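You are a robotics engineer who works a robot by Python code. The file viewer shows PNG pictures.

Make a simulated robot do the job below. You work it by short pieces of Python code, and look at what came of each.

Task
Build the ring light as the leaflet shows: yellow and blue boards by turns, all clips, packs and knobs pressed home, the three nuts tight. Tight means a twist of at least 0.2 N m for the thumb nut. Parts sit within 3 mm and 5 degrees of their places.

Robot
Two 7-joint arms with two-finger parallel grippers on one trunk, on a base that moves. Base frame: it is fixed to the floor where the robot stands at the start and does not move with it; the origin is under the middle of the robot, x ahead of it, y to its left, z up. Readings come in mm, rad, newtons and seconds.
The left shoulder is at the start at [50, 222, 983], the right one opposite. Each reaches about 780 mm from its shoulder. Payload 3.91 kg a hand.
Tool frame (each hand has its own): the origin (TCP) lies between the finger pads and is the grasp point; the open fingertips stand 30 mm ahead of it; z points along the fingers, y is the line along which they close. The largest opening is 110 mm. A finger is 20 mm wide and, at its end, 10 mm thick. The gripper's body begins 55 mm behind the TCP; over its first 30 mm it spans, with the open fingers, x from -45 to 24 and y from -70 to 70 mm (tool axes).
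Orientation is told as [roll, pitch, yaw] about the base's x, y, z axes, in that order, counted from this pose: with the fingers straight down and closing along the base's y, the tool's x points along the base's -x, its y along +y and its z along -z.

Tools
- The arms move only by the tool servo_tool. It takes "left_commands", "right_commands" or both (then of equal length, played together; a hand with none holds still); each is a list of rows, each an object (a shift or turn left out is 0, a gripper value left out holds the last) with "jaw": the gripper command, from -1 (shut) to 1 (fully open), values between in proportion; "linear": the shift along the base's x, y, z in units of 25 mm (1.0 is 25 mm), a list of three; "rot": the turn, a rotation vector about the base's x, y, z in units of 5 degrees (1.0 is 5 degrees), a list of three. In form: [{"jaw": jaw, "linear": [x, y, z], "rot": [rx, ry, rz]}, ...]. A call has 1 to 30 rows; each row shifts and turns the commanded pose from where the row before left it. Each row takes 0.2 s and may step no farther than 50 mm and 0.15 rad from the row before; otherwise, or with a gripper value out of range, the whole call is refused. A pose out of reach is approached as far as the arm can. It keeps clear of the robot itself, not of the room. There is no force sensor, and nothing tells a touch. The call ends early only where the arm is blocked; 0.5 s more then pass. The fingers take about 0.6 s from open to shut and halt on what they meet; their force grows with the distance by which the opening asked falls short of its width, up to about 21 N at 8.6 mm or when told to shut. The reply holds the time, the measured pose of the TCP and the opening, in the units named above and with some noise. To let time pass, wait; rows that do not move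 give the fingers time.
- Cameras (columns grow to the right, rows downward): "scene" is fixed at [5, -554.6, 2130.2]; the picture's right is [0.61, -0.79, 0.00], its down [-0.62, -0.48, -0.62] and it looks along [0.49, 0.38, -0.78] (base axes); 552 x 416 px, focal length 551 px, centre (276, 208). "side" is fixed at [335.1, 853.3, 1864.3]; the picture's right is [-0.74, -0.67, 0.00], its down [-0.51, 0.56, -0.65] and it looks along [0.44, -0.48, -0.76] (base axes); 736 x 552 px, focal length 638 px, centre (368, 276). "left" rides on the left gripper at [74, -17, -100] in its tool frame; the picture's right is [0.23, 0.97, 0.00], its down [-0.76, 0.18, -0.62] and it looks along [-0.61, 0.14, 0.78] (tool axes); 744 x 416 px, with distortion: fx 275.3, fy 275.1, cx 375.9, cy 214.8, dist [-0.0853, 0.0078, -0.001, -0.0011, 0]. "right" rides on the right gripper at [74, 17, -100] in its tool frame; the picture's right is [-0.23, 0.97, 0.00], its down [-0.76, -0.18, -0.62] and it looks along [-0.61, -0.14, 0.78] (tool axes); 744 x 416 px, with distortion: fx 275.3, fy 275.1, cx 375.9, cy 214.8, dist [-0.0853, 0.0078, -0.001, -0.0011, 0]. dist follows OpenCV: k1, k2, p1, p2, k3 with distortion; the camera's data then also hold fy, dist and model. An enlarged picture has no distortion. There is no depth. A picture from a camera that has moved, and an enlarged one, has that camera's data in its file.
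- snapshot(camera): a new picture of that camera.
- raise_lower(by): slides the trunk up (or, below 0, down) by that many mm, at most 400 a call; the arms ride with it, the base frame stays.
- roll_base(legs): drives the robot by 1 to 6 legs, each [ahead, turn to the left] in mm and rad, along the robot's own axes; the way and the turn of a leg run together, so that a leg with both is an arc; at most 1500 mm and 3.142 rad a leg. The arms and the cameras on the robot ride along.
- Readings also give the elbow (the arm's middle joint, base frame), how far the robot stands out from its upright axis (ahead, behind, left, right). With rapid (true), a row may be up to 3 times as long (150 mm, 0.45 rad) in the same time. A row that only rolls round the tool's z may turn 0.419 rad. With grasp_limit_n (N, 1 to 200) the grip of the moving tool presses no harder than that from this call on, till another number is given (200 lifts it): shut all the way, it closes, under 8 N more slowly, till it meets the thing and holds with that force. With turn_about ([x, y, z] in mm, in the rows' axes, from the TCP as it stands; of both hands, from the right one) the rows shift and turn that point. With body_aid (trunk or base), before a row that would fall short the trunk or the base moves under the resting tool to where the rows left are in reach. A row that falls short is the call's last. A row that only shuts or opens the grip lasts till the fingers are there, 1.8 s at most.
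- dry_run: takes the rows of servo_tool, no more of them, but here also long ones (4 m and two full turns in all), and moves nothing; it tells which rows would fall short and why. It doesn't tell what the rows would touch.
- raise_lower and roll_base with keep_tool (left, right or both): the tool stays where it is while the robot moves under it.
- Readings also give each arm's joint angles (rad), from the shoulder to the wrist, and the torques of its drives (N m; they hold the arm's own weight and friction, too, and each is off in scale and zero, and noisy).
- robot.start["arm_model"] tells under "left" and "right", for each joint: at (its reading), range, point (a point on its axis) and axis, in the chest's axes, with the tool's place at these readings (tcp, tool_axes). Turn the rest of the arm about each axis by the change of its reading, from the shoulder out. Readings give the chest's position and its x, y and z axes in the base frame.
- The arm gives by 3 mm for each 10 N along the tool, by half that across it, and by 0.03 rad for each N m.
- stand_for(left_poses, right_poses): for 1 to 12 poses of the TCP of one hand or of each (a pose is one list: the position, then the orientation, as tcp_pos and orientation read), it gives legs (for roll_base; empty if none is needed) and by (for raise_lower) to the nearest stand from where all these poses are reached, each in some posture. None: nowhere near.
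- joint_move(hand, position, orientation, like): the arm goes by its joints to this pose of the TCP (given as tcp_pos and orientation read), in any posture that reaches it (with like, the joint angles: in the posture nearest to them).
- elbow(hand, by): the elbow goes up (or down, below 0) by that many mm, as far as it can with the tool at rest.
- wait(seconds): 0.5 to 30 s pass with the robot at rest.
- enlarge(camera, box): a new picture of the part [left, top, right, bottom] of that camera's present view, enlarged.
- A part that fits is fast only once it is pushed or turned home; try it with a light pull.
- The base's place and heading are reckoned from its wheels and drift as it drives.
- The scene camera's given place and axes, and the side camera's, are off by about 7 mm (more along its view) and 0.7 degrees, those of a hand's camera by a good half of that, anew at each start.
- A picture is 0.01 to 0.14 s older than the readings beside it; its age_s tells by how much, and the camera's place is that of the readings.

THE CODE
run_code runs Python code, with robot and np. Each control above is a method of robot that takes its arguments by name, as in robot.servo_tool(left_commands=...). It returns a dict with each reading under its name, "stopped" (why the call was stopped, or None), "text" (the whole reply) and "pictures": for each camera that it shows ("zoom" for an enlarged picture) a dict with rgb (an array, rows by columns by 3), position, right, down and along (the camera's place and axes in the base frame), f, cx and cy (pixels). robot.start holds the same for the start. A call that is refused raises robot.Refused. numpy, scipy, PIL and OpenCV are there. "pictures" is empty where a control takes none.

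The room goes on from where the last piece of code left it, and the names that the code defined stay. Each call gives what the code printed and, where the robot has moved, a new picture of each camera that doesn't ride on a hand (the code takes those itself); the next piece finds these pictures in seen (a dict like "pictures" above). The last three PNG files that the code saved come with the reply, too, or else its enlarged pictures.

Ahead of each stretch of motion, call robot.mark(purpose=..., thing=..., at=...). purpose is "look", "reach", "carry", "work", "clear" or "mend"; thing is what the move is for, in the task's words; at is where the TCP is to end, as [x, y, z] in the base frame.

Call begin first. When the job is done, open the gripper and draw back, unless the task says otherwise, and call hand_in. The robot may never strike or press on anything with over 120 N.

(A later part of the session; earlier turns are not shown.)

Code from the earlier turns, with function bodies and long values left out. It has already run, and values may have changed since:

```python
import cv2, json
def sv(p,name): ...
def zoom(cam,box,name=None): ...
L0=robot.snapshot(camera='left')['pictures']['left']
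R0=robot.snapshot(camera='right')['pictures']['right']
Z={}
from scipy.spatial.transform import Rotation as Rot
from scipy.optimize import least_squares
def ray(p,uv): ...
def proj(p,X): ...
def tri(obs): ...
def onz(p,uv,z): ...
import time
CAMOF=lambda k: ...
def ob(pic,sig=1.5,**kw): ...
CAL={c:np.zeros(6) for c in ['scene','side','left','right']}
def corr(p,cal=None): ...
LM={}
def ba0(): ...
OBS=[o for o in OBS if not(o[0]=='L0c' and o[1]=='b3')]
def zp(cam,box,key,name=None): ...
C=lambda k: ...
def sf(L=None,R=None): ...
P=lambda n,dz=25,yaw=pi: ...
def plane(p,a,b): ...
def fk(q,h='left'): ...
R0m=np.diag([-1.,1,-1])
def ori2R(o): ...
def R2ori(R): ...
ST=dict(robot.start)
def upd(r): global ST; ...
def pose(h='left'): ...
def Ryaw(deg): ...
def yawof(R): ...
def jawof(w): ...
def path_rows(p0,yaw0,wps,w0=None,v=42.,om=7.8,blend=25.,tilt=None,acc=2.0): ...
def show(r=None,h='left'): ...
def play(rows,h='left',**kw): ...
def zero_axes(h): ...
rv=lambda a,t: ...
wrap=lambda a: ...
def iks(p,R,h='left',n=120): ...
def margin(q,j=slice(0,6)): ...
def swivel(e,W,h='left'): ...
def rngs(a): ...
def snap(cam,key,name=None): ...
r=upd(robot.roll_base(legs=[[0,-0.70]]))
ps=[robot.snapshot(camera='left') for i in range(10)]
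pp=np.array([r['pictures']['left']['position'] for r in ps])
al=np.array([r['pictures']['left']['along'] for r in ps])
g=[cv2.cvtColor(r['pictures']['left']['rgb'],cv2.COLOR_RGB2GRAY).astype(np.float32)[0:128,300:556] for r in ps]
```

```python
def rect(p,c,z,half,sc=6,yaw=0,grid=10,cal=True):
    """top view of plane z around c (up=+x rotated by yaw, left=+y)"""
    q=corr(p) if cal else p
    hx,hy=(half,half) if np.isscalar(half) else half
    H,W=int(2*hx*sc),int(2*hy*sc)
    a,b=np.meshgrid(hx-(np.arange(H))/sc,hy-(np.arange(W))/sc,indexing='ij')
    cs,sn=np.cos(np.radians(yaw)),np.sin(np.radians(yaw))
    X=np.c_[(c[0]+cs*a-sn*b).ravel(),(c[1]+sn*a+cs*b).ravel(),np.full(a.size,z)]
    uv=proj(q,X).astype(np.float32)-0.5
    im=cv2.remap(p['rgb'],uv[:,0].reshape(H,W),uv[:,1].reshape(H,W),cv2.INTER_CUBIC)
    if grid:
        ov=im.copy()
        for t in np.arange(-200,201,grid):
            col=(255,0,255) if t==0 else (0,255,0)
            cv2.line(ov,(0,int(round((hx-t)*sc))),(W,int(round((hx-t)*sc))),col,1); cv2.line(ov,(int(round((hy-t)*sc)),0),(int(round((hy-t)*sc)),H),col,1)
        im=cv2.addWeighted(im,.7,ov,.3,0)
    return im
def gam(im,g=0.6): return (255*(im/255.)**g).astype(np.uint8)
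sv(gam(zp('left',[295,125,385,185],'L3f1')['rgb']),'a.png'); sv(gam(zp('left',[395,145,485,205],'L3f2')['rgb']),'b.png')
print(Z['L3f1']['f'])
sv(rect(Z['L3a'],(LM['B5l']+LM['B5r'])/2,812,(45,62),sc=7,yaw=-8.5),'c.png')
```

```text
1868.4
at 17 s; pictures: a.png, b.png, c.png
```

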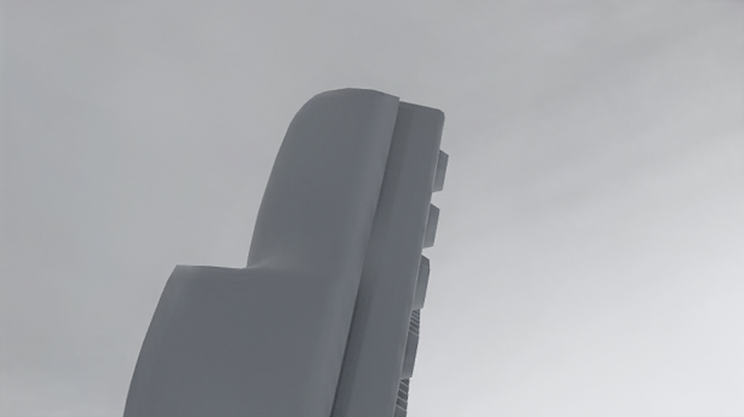

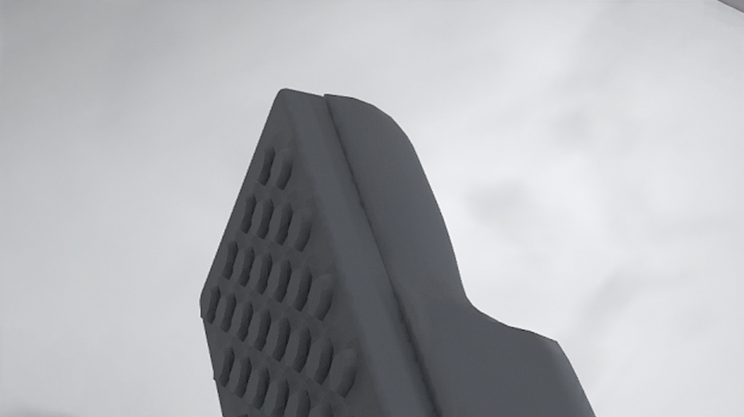

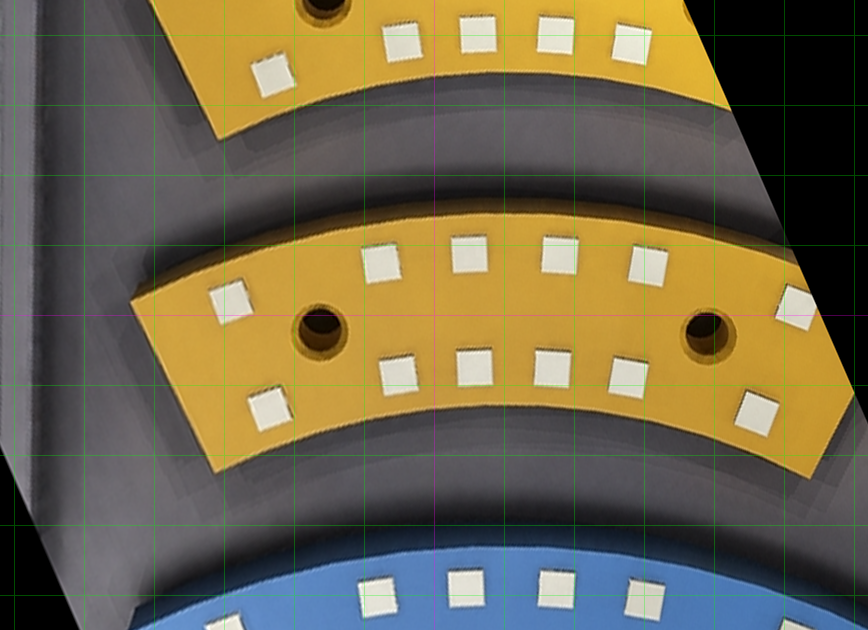

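```python
import copy
PAR={}
def par(n,v,s,mean=None): 
    v=np.array(v,float); PAR[n]=dict(v=v.copy(),m=v.copy() if mean is None else np.array(mean,float),s=np.broadcast_to(np.array(s,float),v.shape).copy())
def V(): return {k:p['v'] for k,p in PAR.items()}
for c in CAL:
    s=1 if c in('scene','side') else .55
    par('cam_'+c,CAL[c],s*np.array([5,5,8,.009,.009,.009]),np.zeros(6))
par('stand0',[0,0,0],[10,10,1.5]); par('stand1',[0,0,0],[10,10,1.5])
par('ring',[789.6,365.9,-5.4],[30,30,5]); par('ringshape',[106.4,830.7,827,149,849.5,15],[3,10,10,3,10,0.3])
par('knobpins',[-163,79,826.5],[10,10,10])
for i in range(1,7):
    m=(LM[f'B{i}l']+LM[f'B{i}r'])/2; par(f'B{i}',[m[0]+3.6,m[1]-.5,-8.5],[30,30,5])
par('bshape',[812,8,3.25,9.7,20.8,0.5],[10,1,1,1,1,0.3])
for n in LM:
    if n[0] in 'cnotw': par(n,LM[n],30)
par('fing',[10,0.8,30],[0.7,0.7,0.15])
def rz(d): c,s=np.cos(np.radians(d)),np.sin(np.radians(d)); return np.array([[c,-s,0],[s,c,0],[0,0,1.]])
def pol(R,a,z=0): return np.array([R*np.cos(np.radians(a)),R*np.sin(np.radians(a)),z])
def bmodel(v=None):
    v=v or V(); R=v['ringshape'][0]; z,dr,a1,a2,a3,h=v['bshape']; ah=v['ringshape'][5]
    return np.array([pol(R+s*dr,a,h) for s in(1,-1) for a in(-a3,-a2,-a1,a1,a2,a3)]+[pol(R,ah),pol(R,-ah)])-[R,0,0]
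ALIAS={'b6':'P0','b5':'P1','b4':'P2','b3':'P3','b2':'P4','b1':'P5','sF':'S0','sD':'S1','sW':'S2'}
for i in range(1,7): ALIAS[f'B{i}l']=f'B{i}.12';ALIAS[f'B{i}r']=f'B{i}.13'
def lms(v=None):
    v=v or V(); L={}; x,y,th=v['ring']; R,zb,zs,Rs,zst,ah=v['ringshape']; c=np.array([x,y,0])
    for k in range(6):
        L[f'P{k}']=c+pol(R,th+30+60*k,zb); L[f'p{2*k}']=c+pol(R,th+60*k+ah,zs); L[f'p{(2*k-1)%12}']=c+pol(R,th+60*k-ah,zs)
    for k in range(3): L[f'S{k}']=c+pol(Rs,th+120*k,zst)
    a,b,z=v['knobpins']; L['kD']=c+rz(th)@[a,b,z]; L['kW']=c+rz(th)@[a,-b,z]
    bm=bmodel(v)
    for n in v:
        if n[0]=='B' :
            X=bm@rz(v[n][2]).T+[v[n][0],v[n][1],v['bshape'][0]]
            for j in range(14): L[f'{n}.{j}']=X[j]
        elif n[0]=='Q':
            X=bm@rz(v[n][2]).T+[v[n][0],v[n][1],v[n][3]]
            for j in range(14): L[f'{n}.{j}']=X[j]
        elif n not in L and len(v[n])==3: L[n]=v[n]
    return L
MOUNT={'left':(np.array([74.,-17,-100]),np.array([[0.2279,0.9737,0],[-0.7620,0.1783,-0.6225],[-0.6061,0.1419,0.7826]]).T),
       'right':(np.array([74.,17,-100]),np.array([[-0.2279,0.9737,0],[-0.7620,-0.1783,-0.6225],[-0.6061,-0.1419,0.7826]]).T)}
def orth(R): U,_,Vt=np.linalg.svd(R); return U@Vt
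MOUNT={k:(t,orth(R)) for k,(t,R) in MOUNT.items()}
def vkey(p): return 'view_%s_%.1f_%.1f_%.1f'%(p['cam'],*p['position'])
REF=2
def corr(p,v=None,tool=False):
    v=v or V(); c=v['cam_'+p['cam']]
    if '_R' not in p: p['_R']=orth(np.c_[p['right'],p['down'],p['along']])
    if tool: t,R=MOUNT[p['cam']]
    else:
        R=p['_R']; t=np.array(p['position'],float)
        w=v.get(vkey(p))
        if w is not None: t=t+w[:3]; R=Rot.from_rotvec(w[3:]).as_matrix()@R
        st=0 if p['cam'] in('scene','side') else p['stand']
        if 'stand%d'%st in v:
            a=v['stand%d'%st]; o=np.array([249,0,0.]); Rz=rz(a[2]); t=Rz@(t-o)+o+[a[0],a[1],0]; R=Rz@R
    q={k:p[k] for k in('f','cx','cy','fy','dist') if k in p}
    q['position']=t+R@c[:3]; q['right'],q['down'],q['along']=(R@Rot.from_rotvec(c[3:]).as_matrix()).T
    return q
C=lambda k:corr(Z[k])
OBS=[(a,ALIAS.get(n,n),uv,s) for a,n,uv,s in OBS if not n.startswith('tray')]
FOBS=[]  # finger corners: pic, sign y, sign x, width, uv, sigma
ZG=[['c1','c2','c3','c4','c5','c6'],['n1','n2','n3'],['t1','t2','t3'],['or','wh']]
VN=[0.35,0.001]
def ba(free=None,verbose=True,cov=()):
    for k in {o[0] for o in OBS}:
        p=Z[k]
        if p['cam'] in('left','right') and vkey(p) not in PAR: par(vkey(p),np.zeros(6),[VN[0]]*3+[VN[1]]*3)
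    names=[n for n in PAR if free is None or free(n)]; v0=V()
    sl={};i=0
    for n in names: sl[n]=slice(i,i+len(PAR[n]['v']));i+=len(PAR[n]['v'])
    m=np.concatenate([PAR[n]['m'] for n in names]); s=np.concatenate([PAR[n]['s'] for n in names]); x=np.concatenate([PAR[n]['v'] for n in names])
    G={}
    for o in OBS: G.setdefault(o[0],[]).append(o)
    G={k:([o[1] for o in g],np.array([o[2] for o in g]),np.array([o[3] for o in g])[:,None]) for k,g in G.items()}
    def un(x): v=dict(v0); v.update({n:x[sl[n]] for n in names}); return v
    def f(x,only=None,base=None):
        v=un(x); L=lms(v) if only is None else base[1]; r=[]
        for j,(k,(ns,uv,sg)) in enumerate(G.items()):
            if only is not None and vkey(Z[k])!=only: r.append(base[0][j]); continue
            r.append(((proj(corr(Z[k],v),np.array([L[n] for n in ns]))-uv)/sg).ravel())
        rr=list(r)
        fx,fy,fz=v['fing']
        for k,sy,sx,w,uv,sg in FOBS: r.append((proj(corr(Z[k],v,True),[sx*fx,sy*(w/2+fy),fz])[0]-uv)/sg)
        for g in ZG:
            zz=np.array([v[n][2] for n in g]); r.append((zz-zz.mean())/0.1)
        return np.concatenate(r),(rr,L)
    for it in range(6):
        r,base=f(x); J=np.zeros((len(r),len(x)))
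        for n in names:
            for j in range(sl[n].start,sl[n].stop):
                d=min(s[j],1)*1e-3; x2=x.copy();x2[j]+=d
                J[:,j]=((f(x2,n,base) if n.startswith('view') else f(x2))[0]-r)/d
        w=1/(1+(r/2.5)**2) if it>0 else 1/np.sqrt(1+(r/10)**2)
        H=J.T@(J*w[:,None])+np.diag(1/s**2); dx=-np.linalg.solve(H,J.T@(w*r)+(x-m)/s**2); x=x+dx
        if it>0 and np.abs(dx/np.minimum(s,1)).max()<0.02: break
    for n in names: PAR[n]['v']=x[sl[n]].copy()
    Cv=np.linalg.inv(H)
    for n in names: PAR[n]['sd']=np.sqrt(np.diag(Cv)[sl[n]])
    r,(rr,L)=f(x)
    if verbose:
        bad=[(k,n,np.round(e,1)) for (k,(ns,_,_)),ri in zip(G.items(),rr) for n,e in zip(ns,ri.reshape(-1,2)) if np.linalg.norm(e)>3]
        nf=sum(len(a) for a in rr); print('it',it,'rms %.2f'%np.sqrt((r**2).mean()),'bad',bad[:12],'fing',np.round(r[nf:nf+2*len(FOBS)],1))
    for n in cov: print(n,PAR[n]['v']*(1 if len(PAR[n]['v'])!=6 or n[:3] not in('cam','vie') else np.r_[1,1,1,57.3,57.3,57.3]),'+-',PAR[n]['sd']*(1 if n[:3] not in('cam','vie') else np.r_[1,1,1,57.3,57.3,57.3]))
def leds(p):
    """centres of the white LED squares that lie wholly on a board"""
    im=cv2.GaussianBlur(p['rgb'],(0,0),0.8).astype(float); mx=im.max(2);mn=im.min(2); sat=(mx-mn)/(mx+1)
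    m=((sat<0.3)&(mx>0.55*np.percentile(mx,97))).astype(np.uint8); m=cv2.morphologyEx(m,cv2.MORPH_OPEN,np.ones((3,3)))
    n,lab,st,cen=cv2.connectedComponentsWithStats(m); out=[]
    for i in range(1,n):
        x,y,w,h,a=st[i]
        if a<20 or a>9000 or x==0 or y==0 or x+w>=m.shape[1] or y+h>=m.shape[0]: continue
        mi=(lab==i).astype(np.uint8); ring=(cv2.dilate(mi,np.ones((9,9)))>0)&~(cv2.dilate(mi,np.ones((5,5)))>0)
        if (sat[ring]>0.35).mean()<0.93: continue
        out.append([*(cen[i]+.5),a])
    return np.array(out).reshape(-1,3)
def addleds(key,boards,shift=(0,0),tol=4.,sig=1.0):
    global OBS
    p=Z[key];q=corr(p);L=lms();d=leds(p);ns=[f'{b}.{j}' for b in boards for j in range(12)];X=np.array([L[n] for n in ns]);cnt=0;es=[]
    OBS=[o for o in OBS if not(o[0]==key and o[1] in ns)]
    for u,v_,a in d:
        Ys=np.array([onz(q,(u,v_),z) for z in X[:,2]]); e=Ys[:,:2]-X[:,:2]-shift; j=np.argmin(np.linalg.norm(e,axis=1))
        if np.linalg.norm(e[j])<tol: OBS.append((key,ns[j],np.array([u,v_]),sig));cnt+=1;es.append(e[j]+shift)
    print(key,len(d),'found',cnt,'matched; mean offset',np.mean(es,0) if es else None)
BS=[f'B{i}' for i in range(1,7)]
addleds('side_b',BS);addleds('scene_b',BS);addleds('L0b',BS);addleds('L3a',BS,(-4,-11));addleds('L3b',BS,(-4,-11))
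ob('L3c',1.5,S2=(560,312),P4=(239,239),p8=(339,269))
FOBS=[('L3f1',-1,1,38.1,np.array([444,110.]),2),('L3f2',1,1,38.1,np.array([281,88.]),2),('L3f2',1,-1,38.1,np.array([199,300.]),4),('L0c',1,-1,110,np.array([537,24.]),4)]
L=lms(); print(proj(C('L3c'),np.array([L[n] for n in('S2','P4','p8','p9','p7')])))
t0=time.time(); ba(cov=['cam_left','stand0','ring','ringshape','bshape','fing','B4','B5','B2']); print(time.time()-t0)
```

```text
side_b 66 found 66 matched; mean offset [ 0.09 -0.27]
scene_b 59 found 59 matched; mean offset [ 0.26 -0.49]
L0b 14 found 14 matched; mean offset [1.3  0.06]
L3a 36 found 36 matched; mean offset [ -4.29 -11.02]
L3b 13 found 13 matched; mean offset [ -3.79 -12.08]
[[538.18 333.53]
 [223.3  266.63]
 [323.59 292.39]
 [114.26 238.88]
 [455.53 400.32]]
it 3 rms 0.23 bad [] fing [-0.   0.1 -0.1 -0.1  0.2 -0.  -0.3  0.4]
cam_left [-5.01  3.84  5.79 -0.15 -0.04  0.2 ] +- [0.31 0.48 1.41 0.14 0.12 0.12]
stand0 [-4.49  0.13 -0.39] +- [2.43 1.77 0.13]
ring [792.1  357.91  -5.99] +- [1.05 1.63 0.19]
ringshape [106.21 831.71 828.71 148.23 850.82  15.06] +- [0.46 1.74 1.79 0.64 1.69 0.1 ]
bshape [812.72   8.03   3.2    9.51  20.52   0.71] +- [1.78 0.05 0.03 0.04 0.06 0.2 ]
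fing [ 9.69  0.95 30.01] +- [0.18 0.23 0.15]
B4 [757.92   8.14  -9.14] +- [0.6  0.84 0.22]
B5 [711.34  15.61  -9.13] +- [0.69 0.85 0.23]
B2 [851.07  -6.79  -9.04] +- [0.64 0.89 0.29]
1.6833958625793457
at 17 s; pictures: none, as the robot has not moved
```

```python
CMD={}
def rebase(h):
    p,R=pose(h); CMD[h]=dict(p=p,yaw=yawof(R)%360 if h=='left' else yawof(R),w=ST[h+'_grip_width'])
rebase('left')
LOG=[]
def go(wps,h='left',v=42.,om=7.8,acc=2.0,dry=False,tilt=None,extra=0,quiet=False,**kw):
    c=CMD[h]; usew=any(w[2] is not None for w in wps)
    rows,Q=path_rows(c['p'],c['yaw'],wps,w0=c['w'] if usew else None,v=v,om=om,acc=acc)
    if tilt is not None:
        for r in rows: r['rot']=[float(a+np.degrees(b)/5/len(rows)) for a,b in zip(r['rot'],tilt)]
    rows+= [{'linear':[0,0,0]}]*extra
    if dry or len(rows)>8:
        rr=rows
        while len(rr)>30:
            rr=[{'linear':list(np.sum([x.get('linear',[0,0,0]) for x in rr[i:i+2]],0).astype(float)),'rot':list(np.sum([x.get('rot',[0,0,0]) for x in rr[i:i+2]],0).astype(float))} for i in range(0,len(rr),2)]
        t=robot.dry_run(**{h+'_commands':rr})['text']
        if dry: print(len(rows),t); return
        if 'every row' not in t: print(t); raise RuntimeError('not in reach')
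    r=play(rows,h,**kw)
    c['p']=Q[-1,:3].copy(); c['yaw']=Q[-1,3]
    if usew: c['w']=Q[-1,4]
    if r['stopped'] or 'short' in r['text']: print(r['text']); raise RuntimeError('stopped')
    LOG.append((h,c['p'].copy(),c['yaw'],dict(ST)))
    if not quiet: st(h)
    return r
def st(h='left'):
    c=CMD[h]; o=np.degrees(ST[h+'_orientation'])
    print('t%.0f cmd'%ST['time_s'],c['p'],'%.2f'%c['yaw'],'err',np.array(ST[h+'_tcp_pos'])-c['p'],'tilt',o[:2],'dyaw %.2f'%((o[2]-c['yaw']+180)%360-180),'w',ST[h+'_grip_width'],'\n   q',np.array(ST[h+'_joint angles']),'tq',np.array(ST[h+'_joint torques']),'elb',ST[h+'_elbow'],'chest z',ST['chest position'][2])
def toolpose(p,v=None):
    v=v or V(); R=orth(np.c_[p['right'],p['down'],p['along']]); t=np.array(p['position'],float); w=v.get(vkey(p))
    if w is not None: t=t+w[:3]; R=Rot.from_rotvec(w[3:]).as_matrix()@R
    tm,Rm=MOUNT[p['cam']]; Rt=R@Rm.T; t=t-Rt@tm
    a=v.get('stand%d'%p['stand'])
    if a is not None: o=np.array([249,0,0.]); t=rz(a[2])@(t-o)+o+[a[0],a[1],0]; Rt=rz(a[2])@Rt
    return t,Rt
def zat(cam,X,key,name=None,pad=14,asp=True):
    """enlarge round the given world points"""
    s=snap(cam,'_tmp'); uv=proj(corr(s),np.array(X)); H,W=s['rgb'].shape[:2]
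    l,t=np.maximum(uv.min(0)-pad,0); r,b=np.minimum(uv.max(0)+pad,[W,H])
    return zp(cam,[l,t,r,b],key,name)
def bpts(b): L=lms(); return [L[f'{b}.{j}'] for j in range(14)]
b=PAR['B4']['v']
robot.mark(purpose='reach',thing='first yellow board',at=[b[0],b[1],862])
go([([b[0],b[1],862],b[2]+90,36)],v=35)
snap('left','L4','a.png'); zat('left',bpts('B4'),'L4a','b.png'); zat('left',bpts('B5')[3:6]+bpts('B6')[:3]+bpts('B5')[:2]+bpts('B6')[6:9],'L4b','c.png')
t,R=toolpose(Z['L4']); print(t,np.degrees(R2ori(R)))
```

```text
t18 cmd [757.92   8.14 862.  ] 80.86 err [ 1.08 -0.24  0.1 ] tilt [0. 0.] dyaw 0.10 w 35.8 
   q [ 1.57  1.21 -1.96  1.91 -1.7   1.2  -0.31] tq [ 8.3  -0.11  5.55  0.69  0.03 -0.02  0.01] elb [697.9, 266.4, 1159.9] chest z 1165.7
[759.38   8.11 862.8 ] [ 0.17 -0.12 80.81]
at 18 s; pictures: scene, side, a.png, b.png, c.png
```

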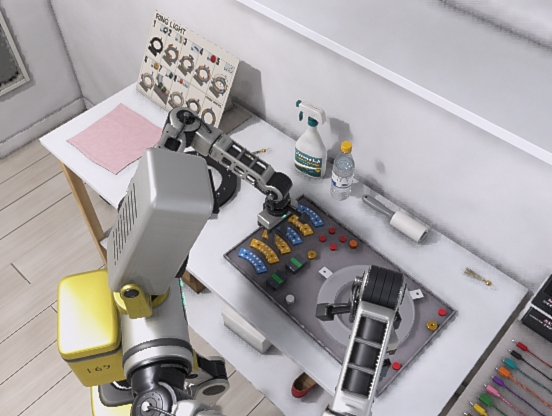

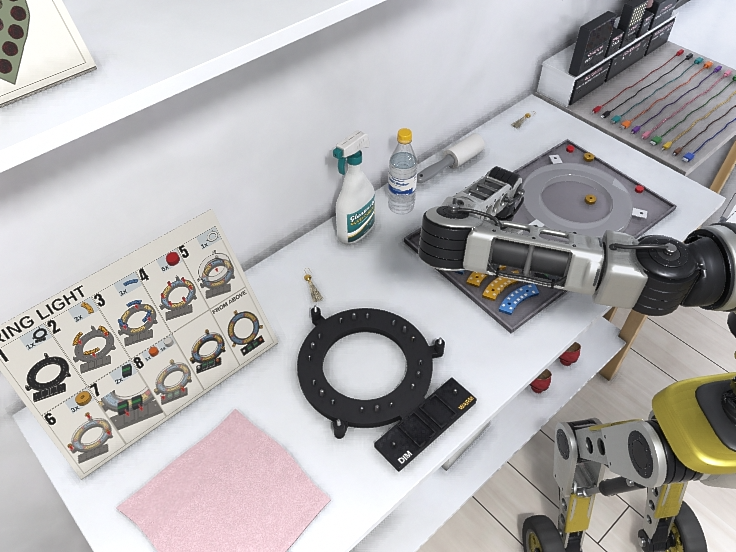

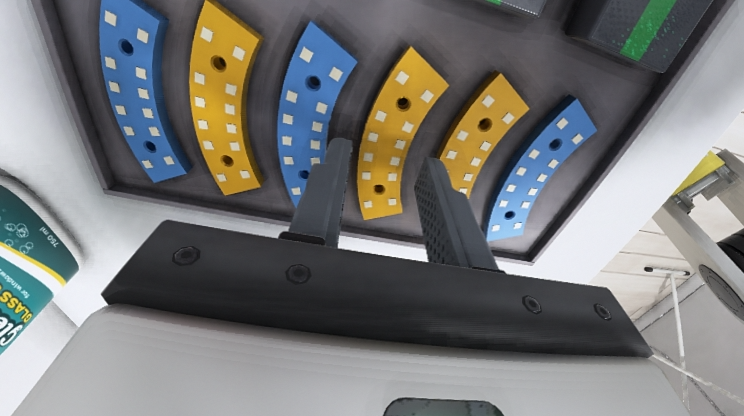

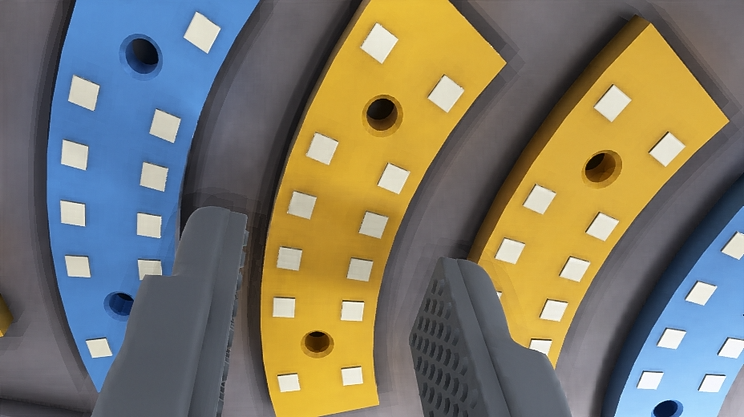

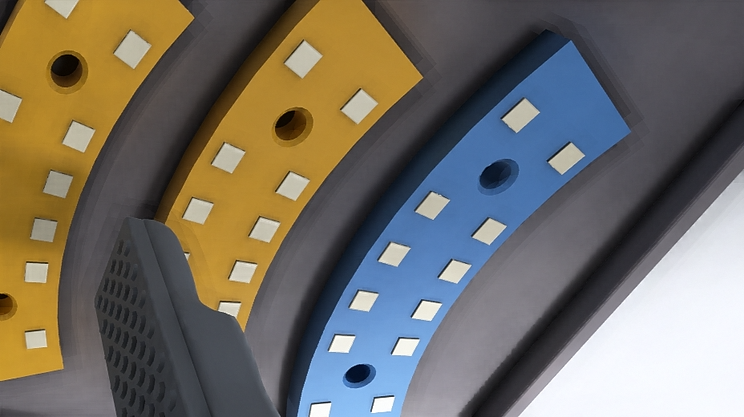

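```python
zat('left',bpts('B1')+bpts('B2'),'L4c')
for k in('L4a','L4b','L4c'): addleds(k,BS)
ba(cov=['cam_left','stand0','ring','ringshape','bshape','fing','B4',vkey(Z['L4a']),vkey(Z['L3a'])])
def height(q,top,bot,ztop):
    X=onz(q,top,ztop); zs=np.linspace(ztop-40,ztop+40,801); e=np.linalg.norm(proj(q,np.c_[np.full(801,X[0]),np.full(801,X[1]),zs])-bot,axis=1); return X,zs[e.argmin()]-ztop,e.min()
zt=PAR['bshape']['v'][0]
print(height(C('L4b'),(572,40),(549,30),zt), height(C('L4a'),(651,23),(638,15),zt), height(C('L3a'),(352,401),(346,391),zt))
print(toolpose(Z['L4a']))
```

```text
L4a 31 found 31 matched; mean offset [1.16 0.72]
L4b 24 found 24 matched; mean offset [0.78 1.  ]
L4c 33 found 33 matched; mean offset [1.65 0.29]
it 2 rms 0.22 bad [] fing [ 0.  -0.  -0.1  0.1  0.3 -0.  -0.5  0.5]
cam_left [-4.88  4.19  5.27 -0.06 -0.09  0.13] +- [0.26 0.39 1.39 0.1  0.11 0.11]
stand0 [-1.03  0.42 -0.49] +- [1.71 1.57 0.12]
ring [793.23 356.08  -6.05] +- [0.95 1.24 0.18]
ringshape [105.82 833.36 830.28 147.67 852.31  15.06] +- [0.36 1.43 1.5  0.5  1.42 0.1 ]
bshape [814.63   8.     3.2    9.51  20.52   0.71] +- [1.41 0.03 0.02 0.03 0.06 0.2 ]
fing [ 9.71  1.03 30.01] +- [0.18 0.23 0.15]
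B4 [758.92   7.79  -9.15] +- [0.35 0.73 0.17]
view_left_764.6_-67.9_962.6 [-0.3  -0.   -0.17 -0.01 -0.    0.07] +- [0.29 0.3  0.3  0.05 0.05 0.04]
view_left_801.7_4.6_1088.9 [ 0.31  0.02  0.11  0.   -0.03 -0.06] +- [0.3  0.3  0.29 0.05 0.05 0.04]
(array([657.85, -30.82, 814.63]), np.float64(-7.2000000000000455), np.float64(0.23359720570098427)) (array([704.36, -38.24, 814.63]), np.float64(-6.7999999999999545), np.float64(0.701523152381041)) (array([674.81,  76.08, 814.63]), np.float64(-8.899999999999977), np.float64(2.2278037521402405))
(array([758.98,   8.09, 862.62]), array([[-0.16, -0.99, -0.  ],
       [-0.99,  0.16,  0.  ],
       [-0.  ,  0.  , -1.  ]]))
at 18 s; pictures: 096_zoom.png
```

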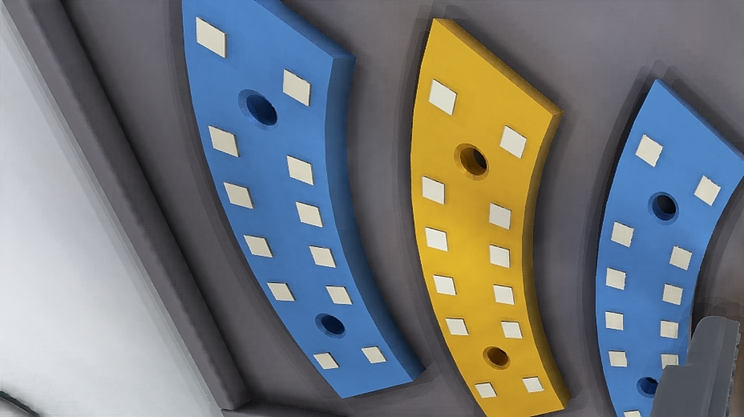

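```python
Z['L0']=L0; L0['cam']='left'; L0['stand']=0; Z['R0']=R0; R0['cam']='right'; R0['stand']=0
def crop(p,c,r=30,k=8,g=0.6,marks=()):
    M=np.array([[k,0,(r-c[0]+.5)*k-.5],[0,k,(r-c[1]+.5)*k-.5]],float)
    im=gam(cv2.warpAffine(p['rgb'],M,(int(2*r*k),int(2*r*k)),flags=cv2.INTER_CUBIC),g).copy()
    for m in marks:
        u,v=((np.array(m[:2])-c+r)*k); col=m[2] if len(m)>2 else (255,0,0)
        cv2.drawMarker(im,(int(round(u-.5)),int(round(v-.5))),col,cv2.MARKER_CROSS,14,1)
    return im
def tile(ims,n=4):
    h=max(i.shape[0] for i in ims);w=max(i.shape[1] for i in ims)
    ims=[np.pad(i,((0,h-i.shape[0]+2),(0,w-i.shape[1]+2),(0,0))) for i in ims]
    while len(ims)%n: ims.append(np.zeros_like(ims[0]))
    return np.vstack([np.hstack(ims[i:i+n]) for i in range(0,len(ims),n)])
fx,fy,fz=PAR['fing']['v']; ims=[]
for k,w,sy,sx,r in [('L0',110,-1,1,10),('L0',110,-1,-1,10),('L0',110,1,1,10),('L0',110,1,-1,10),('L0d',110,1,1,10),('L0d',110,1,-1,10),('L0c',110,1,-1,30),('L3f2',38.1,1,-1,30),('L3f2',38.1,1,1,30),('L3f1',38.1,-1,1,30),('L4a',35.8,1,1,15),('L4a',35.8,-1,1,15)]:
    uv=proj(corr(Z[k],None,True),[sx*fx,sy*(w/2+fy),fz])[0]; print(k,sy,sx,uv); ims.append(crop(Z[k],uv,r,120/r,marks=[uv]))
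sv(tile(ims),'a.png')
```

```text
L0 -1 1 [276.71 125.17]
L0 -1 -1 [276.09 160.5 ]
L0 1 1 [490.   171.35]
L0 1 -1 [474.53 199.91]
L0d 1 1 [308.4  284.26]
L0d 1 -1 [288.35 320.04]
L0c 1 -1 [534.92  25.91]
L3f2 1 -1 [200.06 299.94]
L3f2 1 1 [280.86  88.13]
L3f1 -1 1 [444.02 109.97]
L4a 1 1 [439.21 256.25]
L4a -1 1 [247.58 214.66]
at 18 s; pictures: a.png
```

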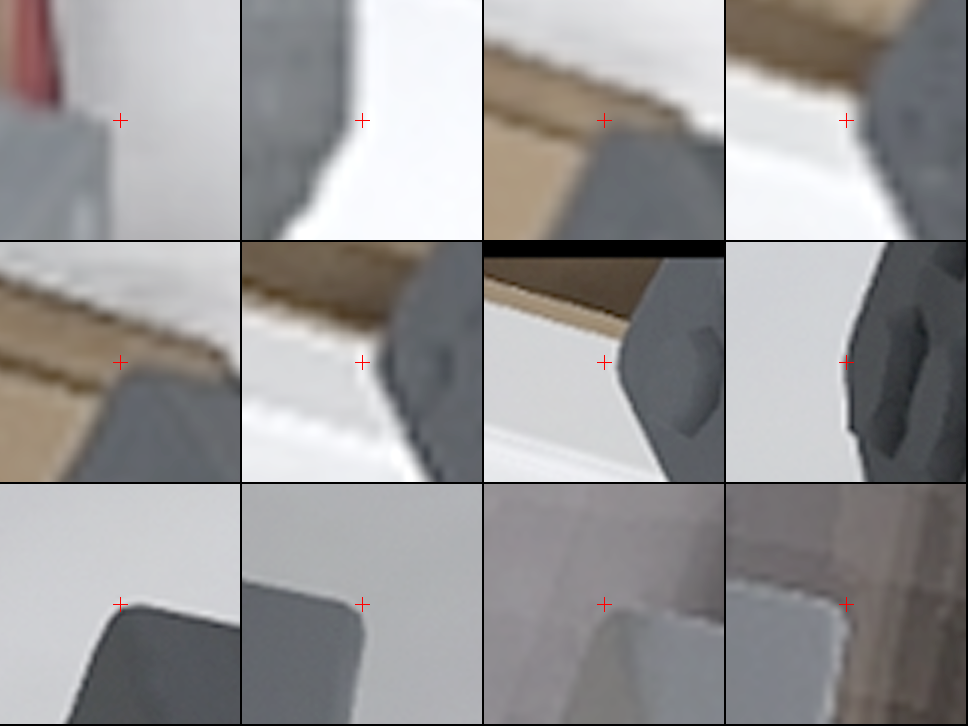

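```python
A=np.array
FOBS=[('L3f1',-1,1,38.1,A([445.2,110.]),1.2),('L3f2',1,1,38.1,A([280.6,87.9]),1.2),('L3f2',1,-1,38.1,A([199.3,299.]),A([1.5,5])),('L0c',1,-1,110,A([537.9,27.4]),A([1.2,3])),
('L0',-1,1,110,A([275.8,125.3]),.3),('L0',-1,-1,110,A([275.35,160.7]),A([.3,1])),('L0',1,1,110,A([490.2,172.]),.3),('L0',1,-1,110,A([475.2,199.4]),A([.3,1])),('L0d',1,1,110,A([308.9,284.8]),.4),('L0d',1,-1,110,A([288.9,319.7]),A([.4,1]))]
ba(cov=['cam_left','ring','ringshape','bshape','fing','B4'])
t,R=toolpose(Z['L4a']); print(t,yawof(R))
```

```text
it 2 rms 0.24 bad [] fing [-0.5  0.5 -0.5  0.9  0.2  0.1 -0.2 -0.3  0.7 -0.9  0.2 -0.5  0.9 -1.1 -0.5  0.6  0.3 -0.4  0.3  0.5]
cam_left [-4.9   3.92  6.8  -0.06 -0.05  0.09] +- [0.2  0.27 0.36 0.1  0.08 0.06]
ring [792.75 356.83  -6.  ] +- [0.66 1.05 0.14]
ringshape [105.82 832.02 828.93 147.68 850.96  15.06] +- [0.36 0.79 0.91 0.5  0.77 0.1 ]
bshape [813.26   8.     3.2    9.51  20.52   0.71] +- [0.73 0.03 0.02 0.03 0.06 0.2 ]
fing [ 9.55  0.78 30.  ] +- [0.09 0.09 0.15]
B4 [758.78   8.5   -9.09] +- [0.31 0.37 0.13]
[758.95   8.06 862.62] 80.88502195551699
at 18 s; pictures: none, as the robot has not moved
```

```python
def cmd_for(pic,p,yaw,h='left'):
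    """command that brings the tool from its pose in pic (taken at the present command) to p,yaw; with the tilt to take out"""
    t,R=toolpose(pic); c=CMD[h]; o=R2ori(R)
    return c['p']+(np.array(p)-t), c['yaw']+((yaw-yawof(R)+180)%360-180)
def grip(w,h='left',**kw):
    r=upd(robot.servo_tool(**{h+'_commands':[{'jaw':jawof(w)}]},**kw)); CMD[h]['w']=w; st(h); return r
b=PAR['B4']['v']; ZGB=PAR['bshape']['v'][0]-7+31.2
p,y=cmd_for(Z['L4a'],[b[0],b[1],ZGB],b[2]+90)
robot.mark(purpose='reach',thing='first yellow board',at=list(map(float,p)))
go([(p,y,None)],v=15)
grip(0)
snap('left','L5'); zp('left',[290,55,490,255],'L5a','a.png')
```

```text
t20 cmd [757.75   8.58 836.84] 80.88 err [-1.15 -0.88  0.46] tilt [0. 0.] dyaw 0.08 w 35.8 
   q [ 1.52  1.18 -1.98  1.87 -1.74  1.14 -0.3 ] tq [ 8.32 -0.3   4.79  0.23 -0.07 -0.07  0.06] elb [700.2, 261.4, 1150.2] chest z 1165.7
t20 cmd [757.75   8.58 836.84] 80.88 err [-1.15 -0.88  0.26] tilt [0. 0.] dyaw 0.08 w 26.3 
   q [ 1.51  1.18 -1.98  1.87 -1.74  1.14 -0.3 ] tq [ 8.68  0.01  5.16  1.12 -0.03 -0.04 -0.01] elb [700.2, 261.4, 1150.2] chest z 1165.7
at 20 s; pictures: scene, side, a.png
```

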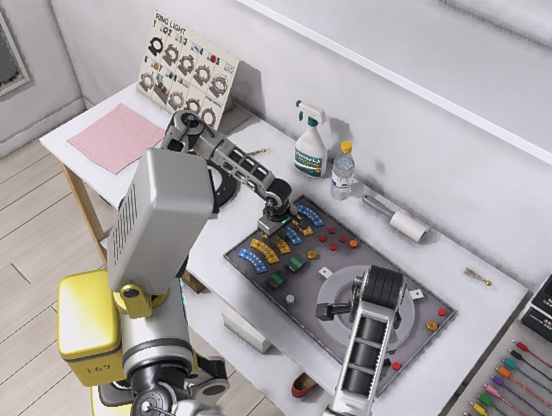

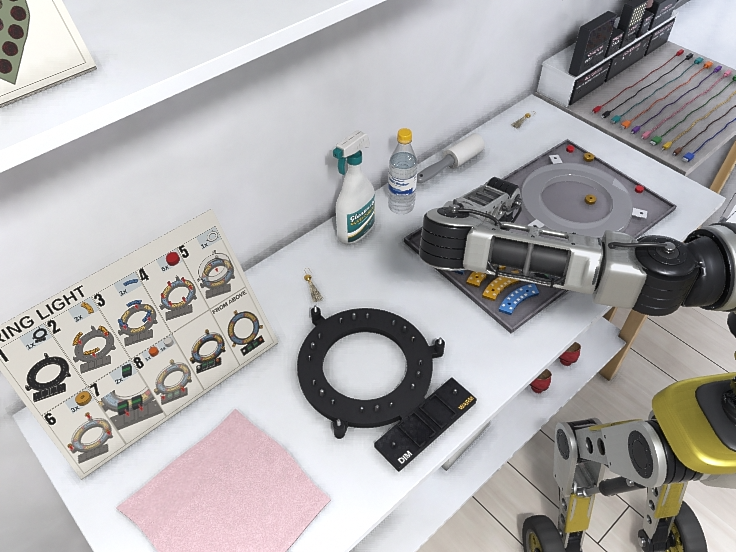

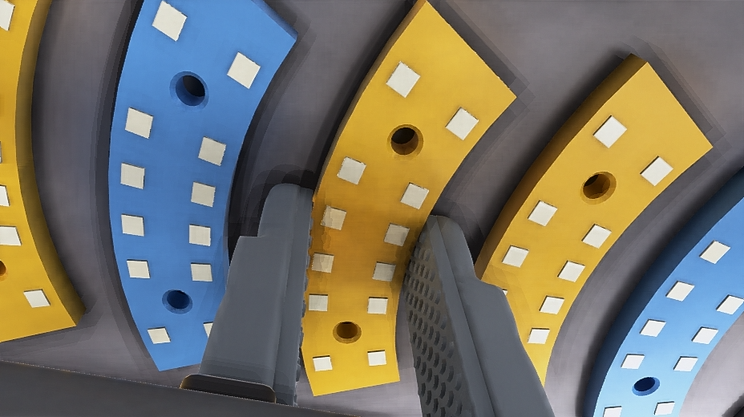

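```python
def inhand(key,x0=None,tol=3.):
    """pose of the held board in the tool frame, from its LEDs"""
    p=Z[key]; q=corr(p,None,True); d=leds(p); bm=bmodel()[:12]
    best=None
    for sgn in ([1,-1] if x0 is None else [x0]):
        Rb=R0m.T@rz(-90*sgn); X=bm@Rb.T+[0,0,24.]
        m=[]
        for u,v_,a in d:
            Y=onz(q,(u,v_),X[0,2]); e=np.linalg.norm(X[:,:2]-Y[:2],axis=1); j=e.argmin()
            if e[j]<tol: m.append((j,u,v_))
        if len(m)<5: continue
        m=np.array(m); j=m[:,0].astype(int)
        f=lambda x:(proj(q,bm[j]@(Rot.from_rotvec(x[3:]).as_matrix()@Rb).T+x[:3])-m[:,1:]).ravel()
        s=least_squares(f,[0,0,24,0,0,0],loss='soft_l1',f_scale=0.5)
        sc=len(m)-np.sqrt((s.fun**2).mean())
        if best is None or sc>best[0]: best=(sc,s.x,Rb,len(m),np.sqrt((s.fun**2).mean()))
    _,x,Rb,n,rms=best
    print('in hand',x[:3],'rot deg',np.degrees(x[3:]),'n',n,'rms %.2f'%rms)
    return x[:3],Rot.from_rotvec(x[3:]).as_matrix()@Rb
addleds('L5a',['B2','B3','B5','B6']); ba(cov=['cam_left','ring','bshape',vkey(Z['L5a'])])
print(toolpose(Z['L5a'])[0]); tb,Rb=inhand('L5a')
def slot(k):
    x,y,th=PAR['ring']['v']; return np.array([x,y,0])+pol(PAR['ringshape']['v'][0],th+60*k), th+60*k
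s,a=slot(1); c=CMD['left']['p']
robot.mark(purpose='carry',thing='first yellow board',at=[s[0],s[1],850])
go([([c[0],c[1],872],CMD['left']['yaw'],None,25),([c[0]+15,c[1]+70,895],CMD['left']['yaw']+8,None),([s[0]-10,s[1]-45,895],a+90,None),([s[0],s[1],874],a+90,None,25)])
snap('left','L6','a.png'); zp('left',[290,55,490,255],'L6a','b.png'); inhand('L6a')
```

```text
L5a 32 found 22 matched; mean offset [-0.89 -1.03]
it 2 rms 0.24 bad [] fing [-0.5  0.5 -0.5  0.8  0.1  0.1 -0.2 -0.3  0.7 -0.9  0.1 -0.5  0.9 -1.2 -0.5  0.6  0.3 -0.4  0.3  0.5]
cam_left [-4.93  4.09  6.86  0.01 -0.04  0.1 ] +- [0.19 0.27 0.36 0.09 0.07 0.06]
ring [792.59 355.91  -6.02] +- [0.63 0.94 0.14]
bshape [813.57   7.99   3.2    9.51  20.51   0.71] +- [0.61 0.03 0.02 0.03 0.06 0.2 ]
view_left_762.7_-68.9_938.3 [ 0.45  0.77 -0.4   0.03 -0.02  0.01] +- [0.24 0.24 0.26 0.05 0.05 0.05]
[758.17   7.85 838.06]
in hand [ 0.06 -0.34 24.36] rot deg [0.19 0.07 0.12] n 10 rms 0.25
t24 cmd [854.79 441.47 874.  ] 143.98 err [-0.59  0.33 -0.5 ] tilt [-0.11  0.29] dyaw -0.29 w 26.3 
   q [ 1.72  1.8  -2.06  1.02 -1.41  1.26 -0.74] tq [ 0.63 -2.77  4.41 -0.21 -0.07  0.04  0.06] elb [581.2, 394.1, 1147.2] chest z 1165.1
in hand [-0.13 -0.27 24.46] rot deg [0.13 0.08 0.07] n 7 rms 0.06
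at 24 s; pictures: scene, side, a.png, b.png
```

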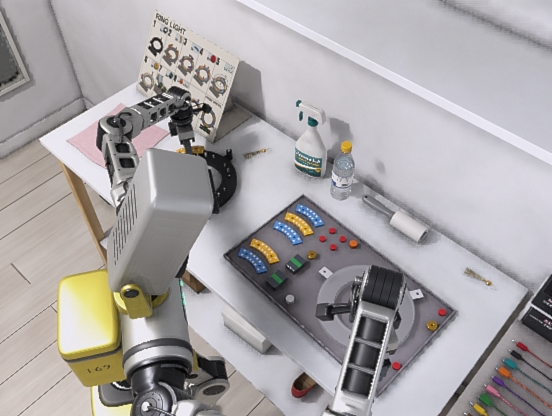

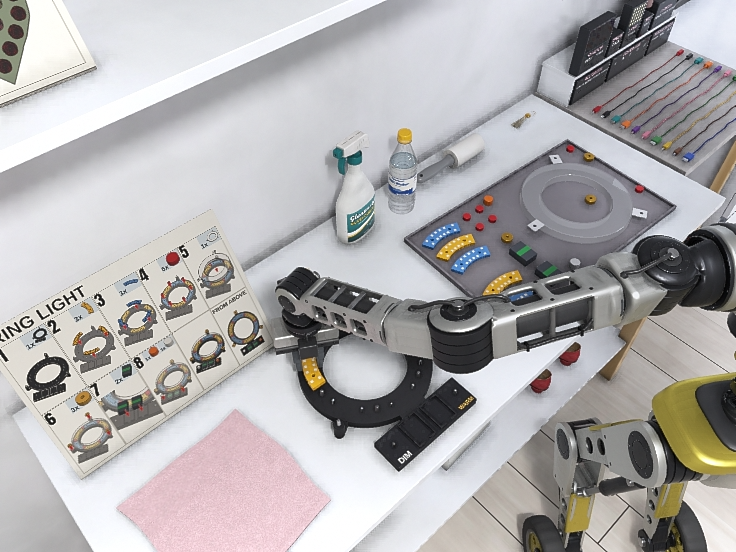

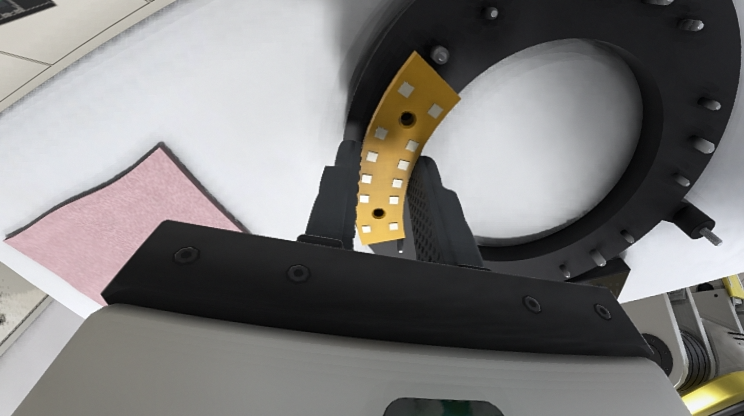

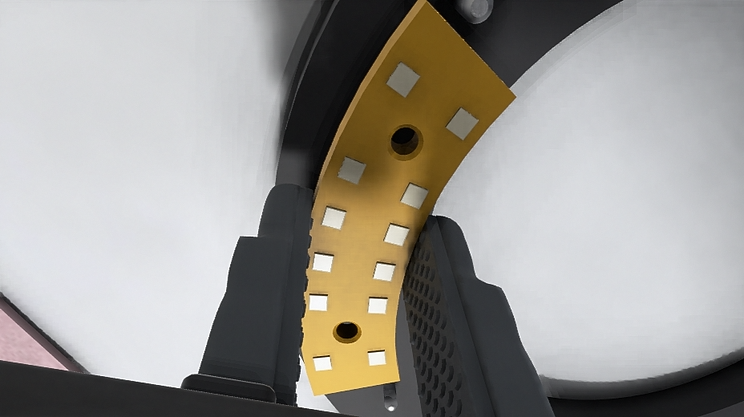

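```python
def marks(cam,tag,names,name='a.png',rmm=6,n=5,px=190,g=0.7,L=None):
    """enlarged crops round the named landmarks; the red cross (tile centre) is the predicted place"""
    s=snap(cam,tag); q=corr(s); L=L or lms(); H,W=s['rgb'].shape[:2]; ims=[]; out={}
    for nm in names:
        X=L[nm]; uv=proj(q,X)[0]; dep=(X-q['position'])@q['along']
        if dep<20 or not(3<uv[0]<W-3 and 3<uv[1]<H-3): continue
        if cam in('left','right'):
            u=uv[0] if cam=='left' else W-uv[0]
            if uv[1]>(222+(u-160)*0.145 if 150<u<630 else 300): continue
        l=np.clip(uv[0]-45,0,W-90); t=np.clip(uv[1]-25,0,H-50); key=f'{tag}_{nm}'; z=zp(cam,[l,t,l+90,t+50],key)
        u2=proj(corr(z),X)[0]; r=rmm*z['f']/dep; k=px/2/r; im=crop(z,u2,r,k,g,marks=[u2])[:px-2,:px-2].copy()
        cv2.putText(im,nm,(2,12),0,.45,(0,255,0),1); ims.append(im); out[nm]=(key,u2,k)
    sv(tile(ims,n),name); MK[tag]=(out,px,n); print(tag,list(out)); return out
MK={}
def pick(tag,sig=1.5,**kw):
    """montage pixel of the true place, for each landmark"""
    global OBS
    out,px,n=MK[tag]; order=list(out)
    for nm,(u,v) in kw.items():
        i=order.index(nm); key,u2,k=out[nm]; d=np.array([u-(i%n)*px-px/2,v-(i//n)*px-px/2])/k
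        OBS=[o for o in OBS if not(o[0]==key and o[1]==nm)]; OBS.append((key,nm,u2+d,sig))
RINGN=[f'P{k}' for k in range(6)]+[f'p{k}' for k in range(12)]+['S0','S1','S2','kD','kW']
marks('left','L6',RINGN);
```

```text
L6 ['P0', 'P1', 'P3', 'P4', 'p0', 'p1', 'p2', 'p3', 'p6', 'p7', 'p8', 'p9', 'p10', 'S2']
at 24 s; pictures: a.png
```

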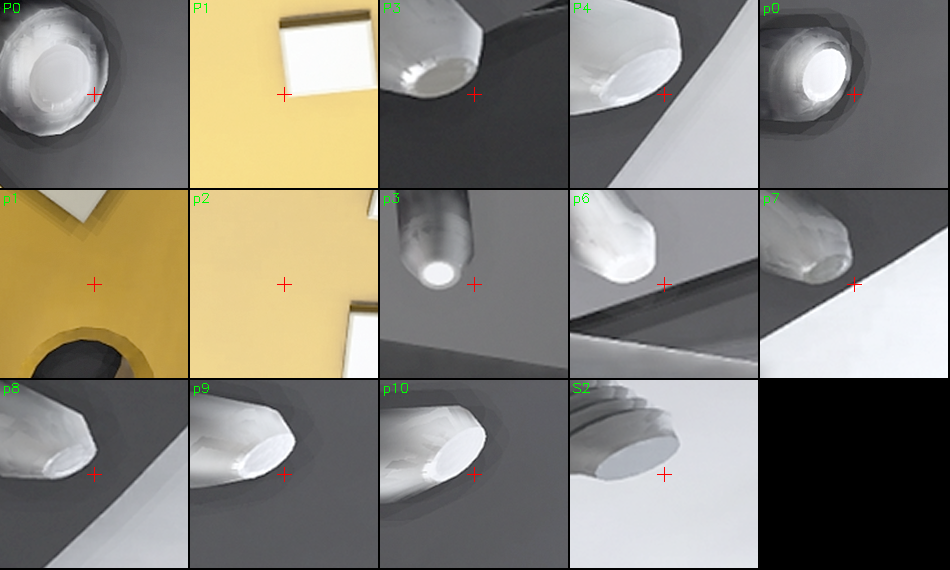

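```python
pick('L6',P0=(58,77),P3=(443,76),P4=(643,73),p0=(824,74),p3=(438,272),p6=(630,268),p7=(829,268),p8=(67,460),p9=(268,454),p10=(459,454),S2=(637,458))
VN=[0.5,0.002]
for n in PAR:
    if n.startswith('view'): PAR[n]['s']=np.array([VN[0]]*3+[VN[1]]*3)
ba(cov=['cam_left','stand0','ring','ringshape','bshape']+[n for n in PAR if n.startswith('view')]+[vkey(Z['L6'])])
marks('left','L6',RINGN,rmm=12,px=190);
L=lms(); z=zat('left',[L['P4'],L['p8'],L['p7'],L['S2']],'L6b',pad=35); sv(gam(z['rgb']),'b.png')
```

```text
it 2 rms 0.25 bad [] fing [-0.5  0.7 -0.6  0.6  0.1  0.1 -0.1 -0.4  0.5 -0.6  0.1 -0.4  1.1 -1.4 -0.4  0.6  0.4 -0.7  0.3  0.4]
cam_left [-4.88  3.75  6.87 -0.12 -0.06  0.13] +- [0.2  0.24 0.36 0.08 0.07 0.06]
stand0 [-3.7   0.76 -0.5 ] +- [1.28 1.21 0.13]
ring [793.16 357.54  -6.04] +- [0.42 0.46 0.09]
ringshape [106.31 831.53 828.5  148.21 850.59  14.98] +- [0.21 0.53 0.53 0.33 0.54 0.03]
bshape [812.71   8.02   3.2    9.49  20.48   0.72] +- [0.54 0.02 0.02 0.03 0.04 0.2 ]
view_right_350.4_-175.1_1120.7 [ 0.07 -0.    0.04 -0.02 -0.01  0.02] +- [0.5  0.5  0.5  0.11 0.11 0.11]
view_left_801.7_4.6_1088.9 [ 0.37 -0.19  0.53 -0.06 -0.03 -0.1 ] +- [0.38 0.39 0.33 0.08 0.08 0.06]
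view_left_306.5_122.0_1193.6 [-0.12 -0.    0.19  0.05 -0.02 -0.04] +- [0.49 0.49 0.46 0.09 0.09 0.1 ]
view_left_764.6_-67.9_962.6 [-0.59 -0.46 -0.07 -0.08 -0.01  0.06] +- [0.34 0.35 0.3  0.09 0.07 0.06]
view_left_762.7_-68.9_938.3 [ 0.54  0.81 -0.75  0.01 -0.02  0.01] +- [0.35 0.35 0.31 0.1  0.09 0.07]
view_left_924.4_413.9_974.0 [-0.3  -0.13  0.06  0.04  0.11 -0.05] +- [0.44 0.47 0.4  0.07 0.08 0.08]
L6 ['P0', 'P1', 'P3', 'P4', 'p0', 'p1', 'p2', 'p3', 'p6', 'p7', 'p8', 'p9', 'p10', 'S2']
at 24 s; pictures: a.png, b.png
```

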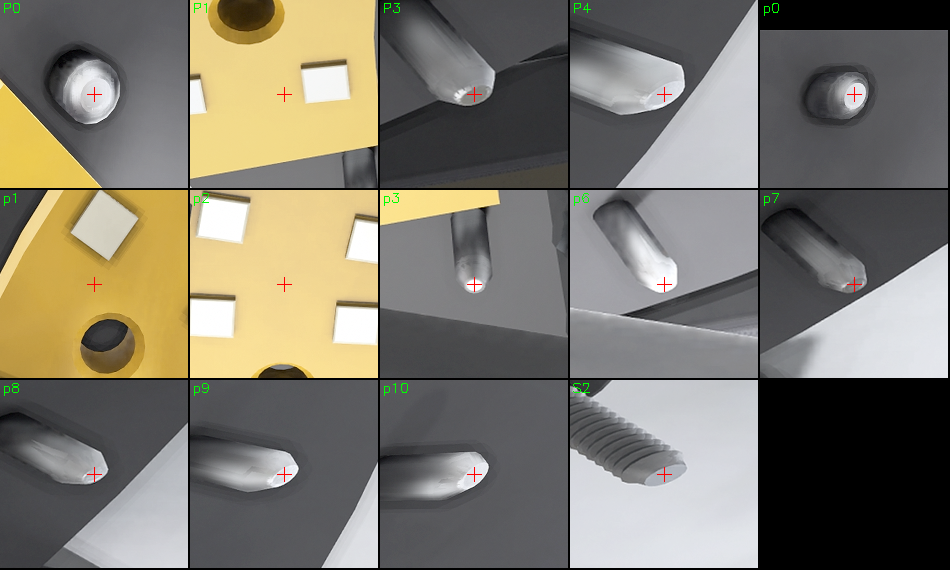

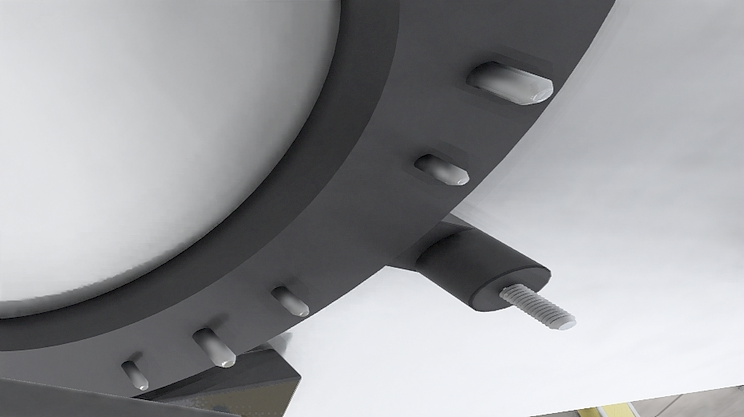

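```python
L=lms(); q=C('L6b')
for n,b in [('P4',(487,75)),('p8',(429,164)),('S2',(511,288))]: print(n,height(q,proj(q,L[n])[0],b,L[n][2]))
t,R=toolpose(Z['L6a']); tb,Rb=inhand('L6a'); bm=bmodel()
print('tool',t,np.degrees(R2ori(R)))
Xb=t+R@tb; RB=R@Rb; print('board',Xb,np.degrees(Rot.from_matrix(RB).as_euler('xyz')),'slot',slot(1))
print(bm[12:]@RB.T+Xb, L['p2'],L['p1'])
```

```text
P4 (array([781.98, 251.82, 831.53]), np.float64(-13.700000000000045), np.float64(0.14663264975839535))
p8 (array([754.96, 258.33, 828.5 ]), np.float64(-10.200000000000045), np.float64(0.5670611237796818))
S2 (array([705.96, 237.69, 850.59]), np.float64(-16.0), np.float64(2.062239053500387))
in hand [-0.39 -0.19 25.  ] rot deg [ 0.1  -0.05  0.1 ] n 7 rms 0.06
tool [854.85 443.83 873.73] [ -0.1    0.23 143.65]
board [854.75 444.19 848.74] [-0.18 -0.2  53.55] slot (array([855.7, 443.5,   0. ]), np.float64(53.96214748301974))
[[830.5  457.61 848.64]
 [874.7  424.97 848.81]] [831.36 456.75 828.5 ] [875.79 424.42 828.5 ]
at 24 s; pictures: none, as the robot has not moved
```

```python
def track(tag_old,tag,cam='left',rmm=3.2,search=3.0,names=None,thr=0.75):
    """find the picked landmarks again in a new, nearby view"""
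    global OBS
    old={o[1]:o for o in OBS if o[0].startswith(tag_old+'_')}
    s=snap(cam,tag); q=corr(s); L=lms(); H,W=s['rgb'].shape[:2]; res=[]
    for nm,o in old.items():
        if names and nm not in names: continue
        X=L[nm]; uv=proj(q,X)[0]; dep=(X-q['position'])@q['along']
        if not(6<uv[0]<W-6 and 6<uv[1]<H-6): continue
        l=np.clip(uv[0]-45,0,W-90); t=np.clip(uv[1]-25,0,H-50); key=f'{tag}_{nm}'; z=zp(cam,[l,t,l+90,t+50],key); u2=proj(corr(z),X)[0]
        po=Z[o[0]]; qo=corr(po); do=(X-qo['position'])@qo['along']; sc=12.
        ko=sc*do/po['f']; kn=sc*dep/z['f']
        T=cv2.cvtColor(crop(po,o[2],rmm*sc/ko,ko,1),cv2.COLOR_RGB2GRAY); I=cv2.cvtColor(crop(z,u2,(rmm+search)*sc/kn,kn,1),cv2.COLOR_RGB2GRAY)
        m=cv2.matchTemplate(I,T,cv2.TM_CCOEFF_NORMED); _,mx,_,loc=cv2.minMaxLoc(m); d=(np.array(loc)-search*sc)/kn
        res.append((nm,round(mx,2),np.round(d*kn/sc,1)))
        if mx>thr: OBS=[x for x in OBS if x[0]!=key]; OBS.append((key,nm,u2+d,2.0))
    print(res)
def bav(tag):
    """fit only this view's pose"""
    k=vkey(Z[tag]); ba(free=lambda n:n==k,verbose=False); print('view corr',PAR[k]['v'][:3],np.degrees(PAR[k]['v'][3:]))
def board_fix(key,k,hand=None):
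    t,R=toolpose(Z[key]); tb,Rb=hand or inhand(key); Xb=t+R@tb; e=np.degrees(Rot.from_matrix(R@Rb).as_euler('xyz')); s,a=slot(k)
    d=s[:2]-Xb[:2]; dy=(a-e[2]+180)%360-180; print('board top z %.1f'%Xb[2],'needs',d,'dyaw %.2f'%dy,'tilt',e[:2])
    return d,dy,Xb[2]
d,dy,zb=board_fix('L6a',1); c=CMD['left']
go([(c['p']+[d[0],d[1],837.5-zb],c['yaw']+dy,None)],v=12)
track('L6','L7'); bav('L7'); zp('left',[290,55,490,255],'L7a','a.png'); d,dy,zb=board_fix('L7a',1)
```

```text
in hand [-0.39 -0.19 25.  ] rot deg [ 0.1  -0.05  0.1 ] n 7 rms 0.06
board top z 848.7 needs [ 0.95 -0.69] dyaw 0.41 tilt [-0.18 -0.2 ]
t24 cmd [855.74 440.78 862.76] 144.39 err [-0.84  0.42  0.34] tilt [-0.11  0.29] dyaw -0.18 w 26.3 
   q [ 1.72  1.77 -2.12  1.   -1.37  1.21 -0.73] tq [ 1.52 -2.58  4.41 -1.11  0.02 -0.04  0.  ] elb [584.5, 393.2, 1150.0] chest z 1165.1
[('P0', 0.97, array([-0.8, -1.2])), ('P3', 0.99, array([-0.8, -1.4])), ('P4', 0.74, array([ 1.2, -1.5])), ('p0', 0.99, array([-0.6,  0.3])), ('p3', 0.34, array([-3.,  3.])), ('p6', 0.18, array([-1.8, -1.7])), ('p7', 0.77, array([-1.3, -1.8])), ('p8', 0.98, array([-0.5, -1.1])), ('p9', 0.98, array([ 1.4, -1.5])), ('p10', 0.98, array([ 1.4, -1.4])), ('S2', 0.99, array([ 1. , -1.2]))]
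view corr [-0.72 -0.72 -0.35] [ 0.1   0.29 -0.06]
in hand [-0.77 -0.13 25.68] rot deg [-0.08 -0.46  0.03] n 8 rms 0.20
board top z 837.0 needs [2.52 2.9 ] dyaw -0.09 tilt [0.51 0.05]
at 24 s; pictures: scene, side, a.png
```

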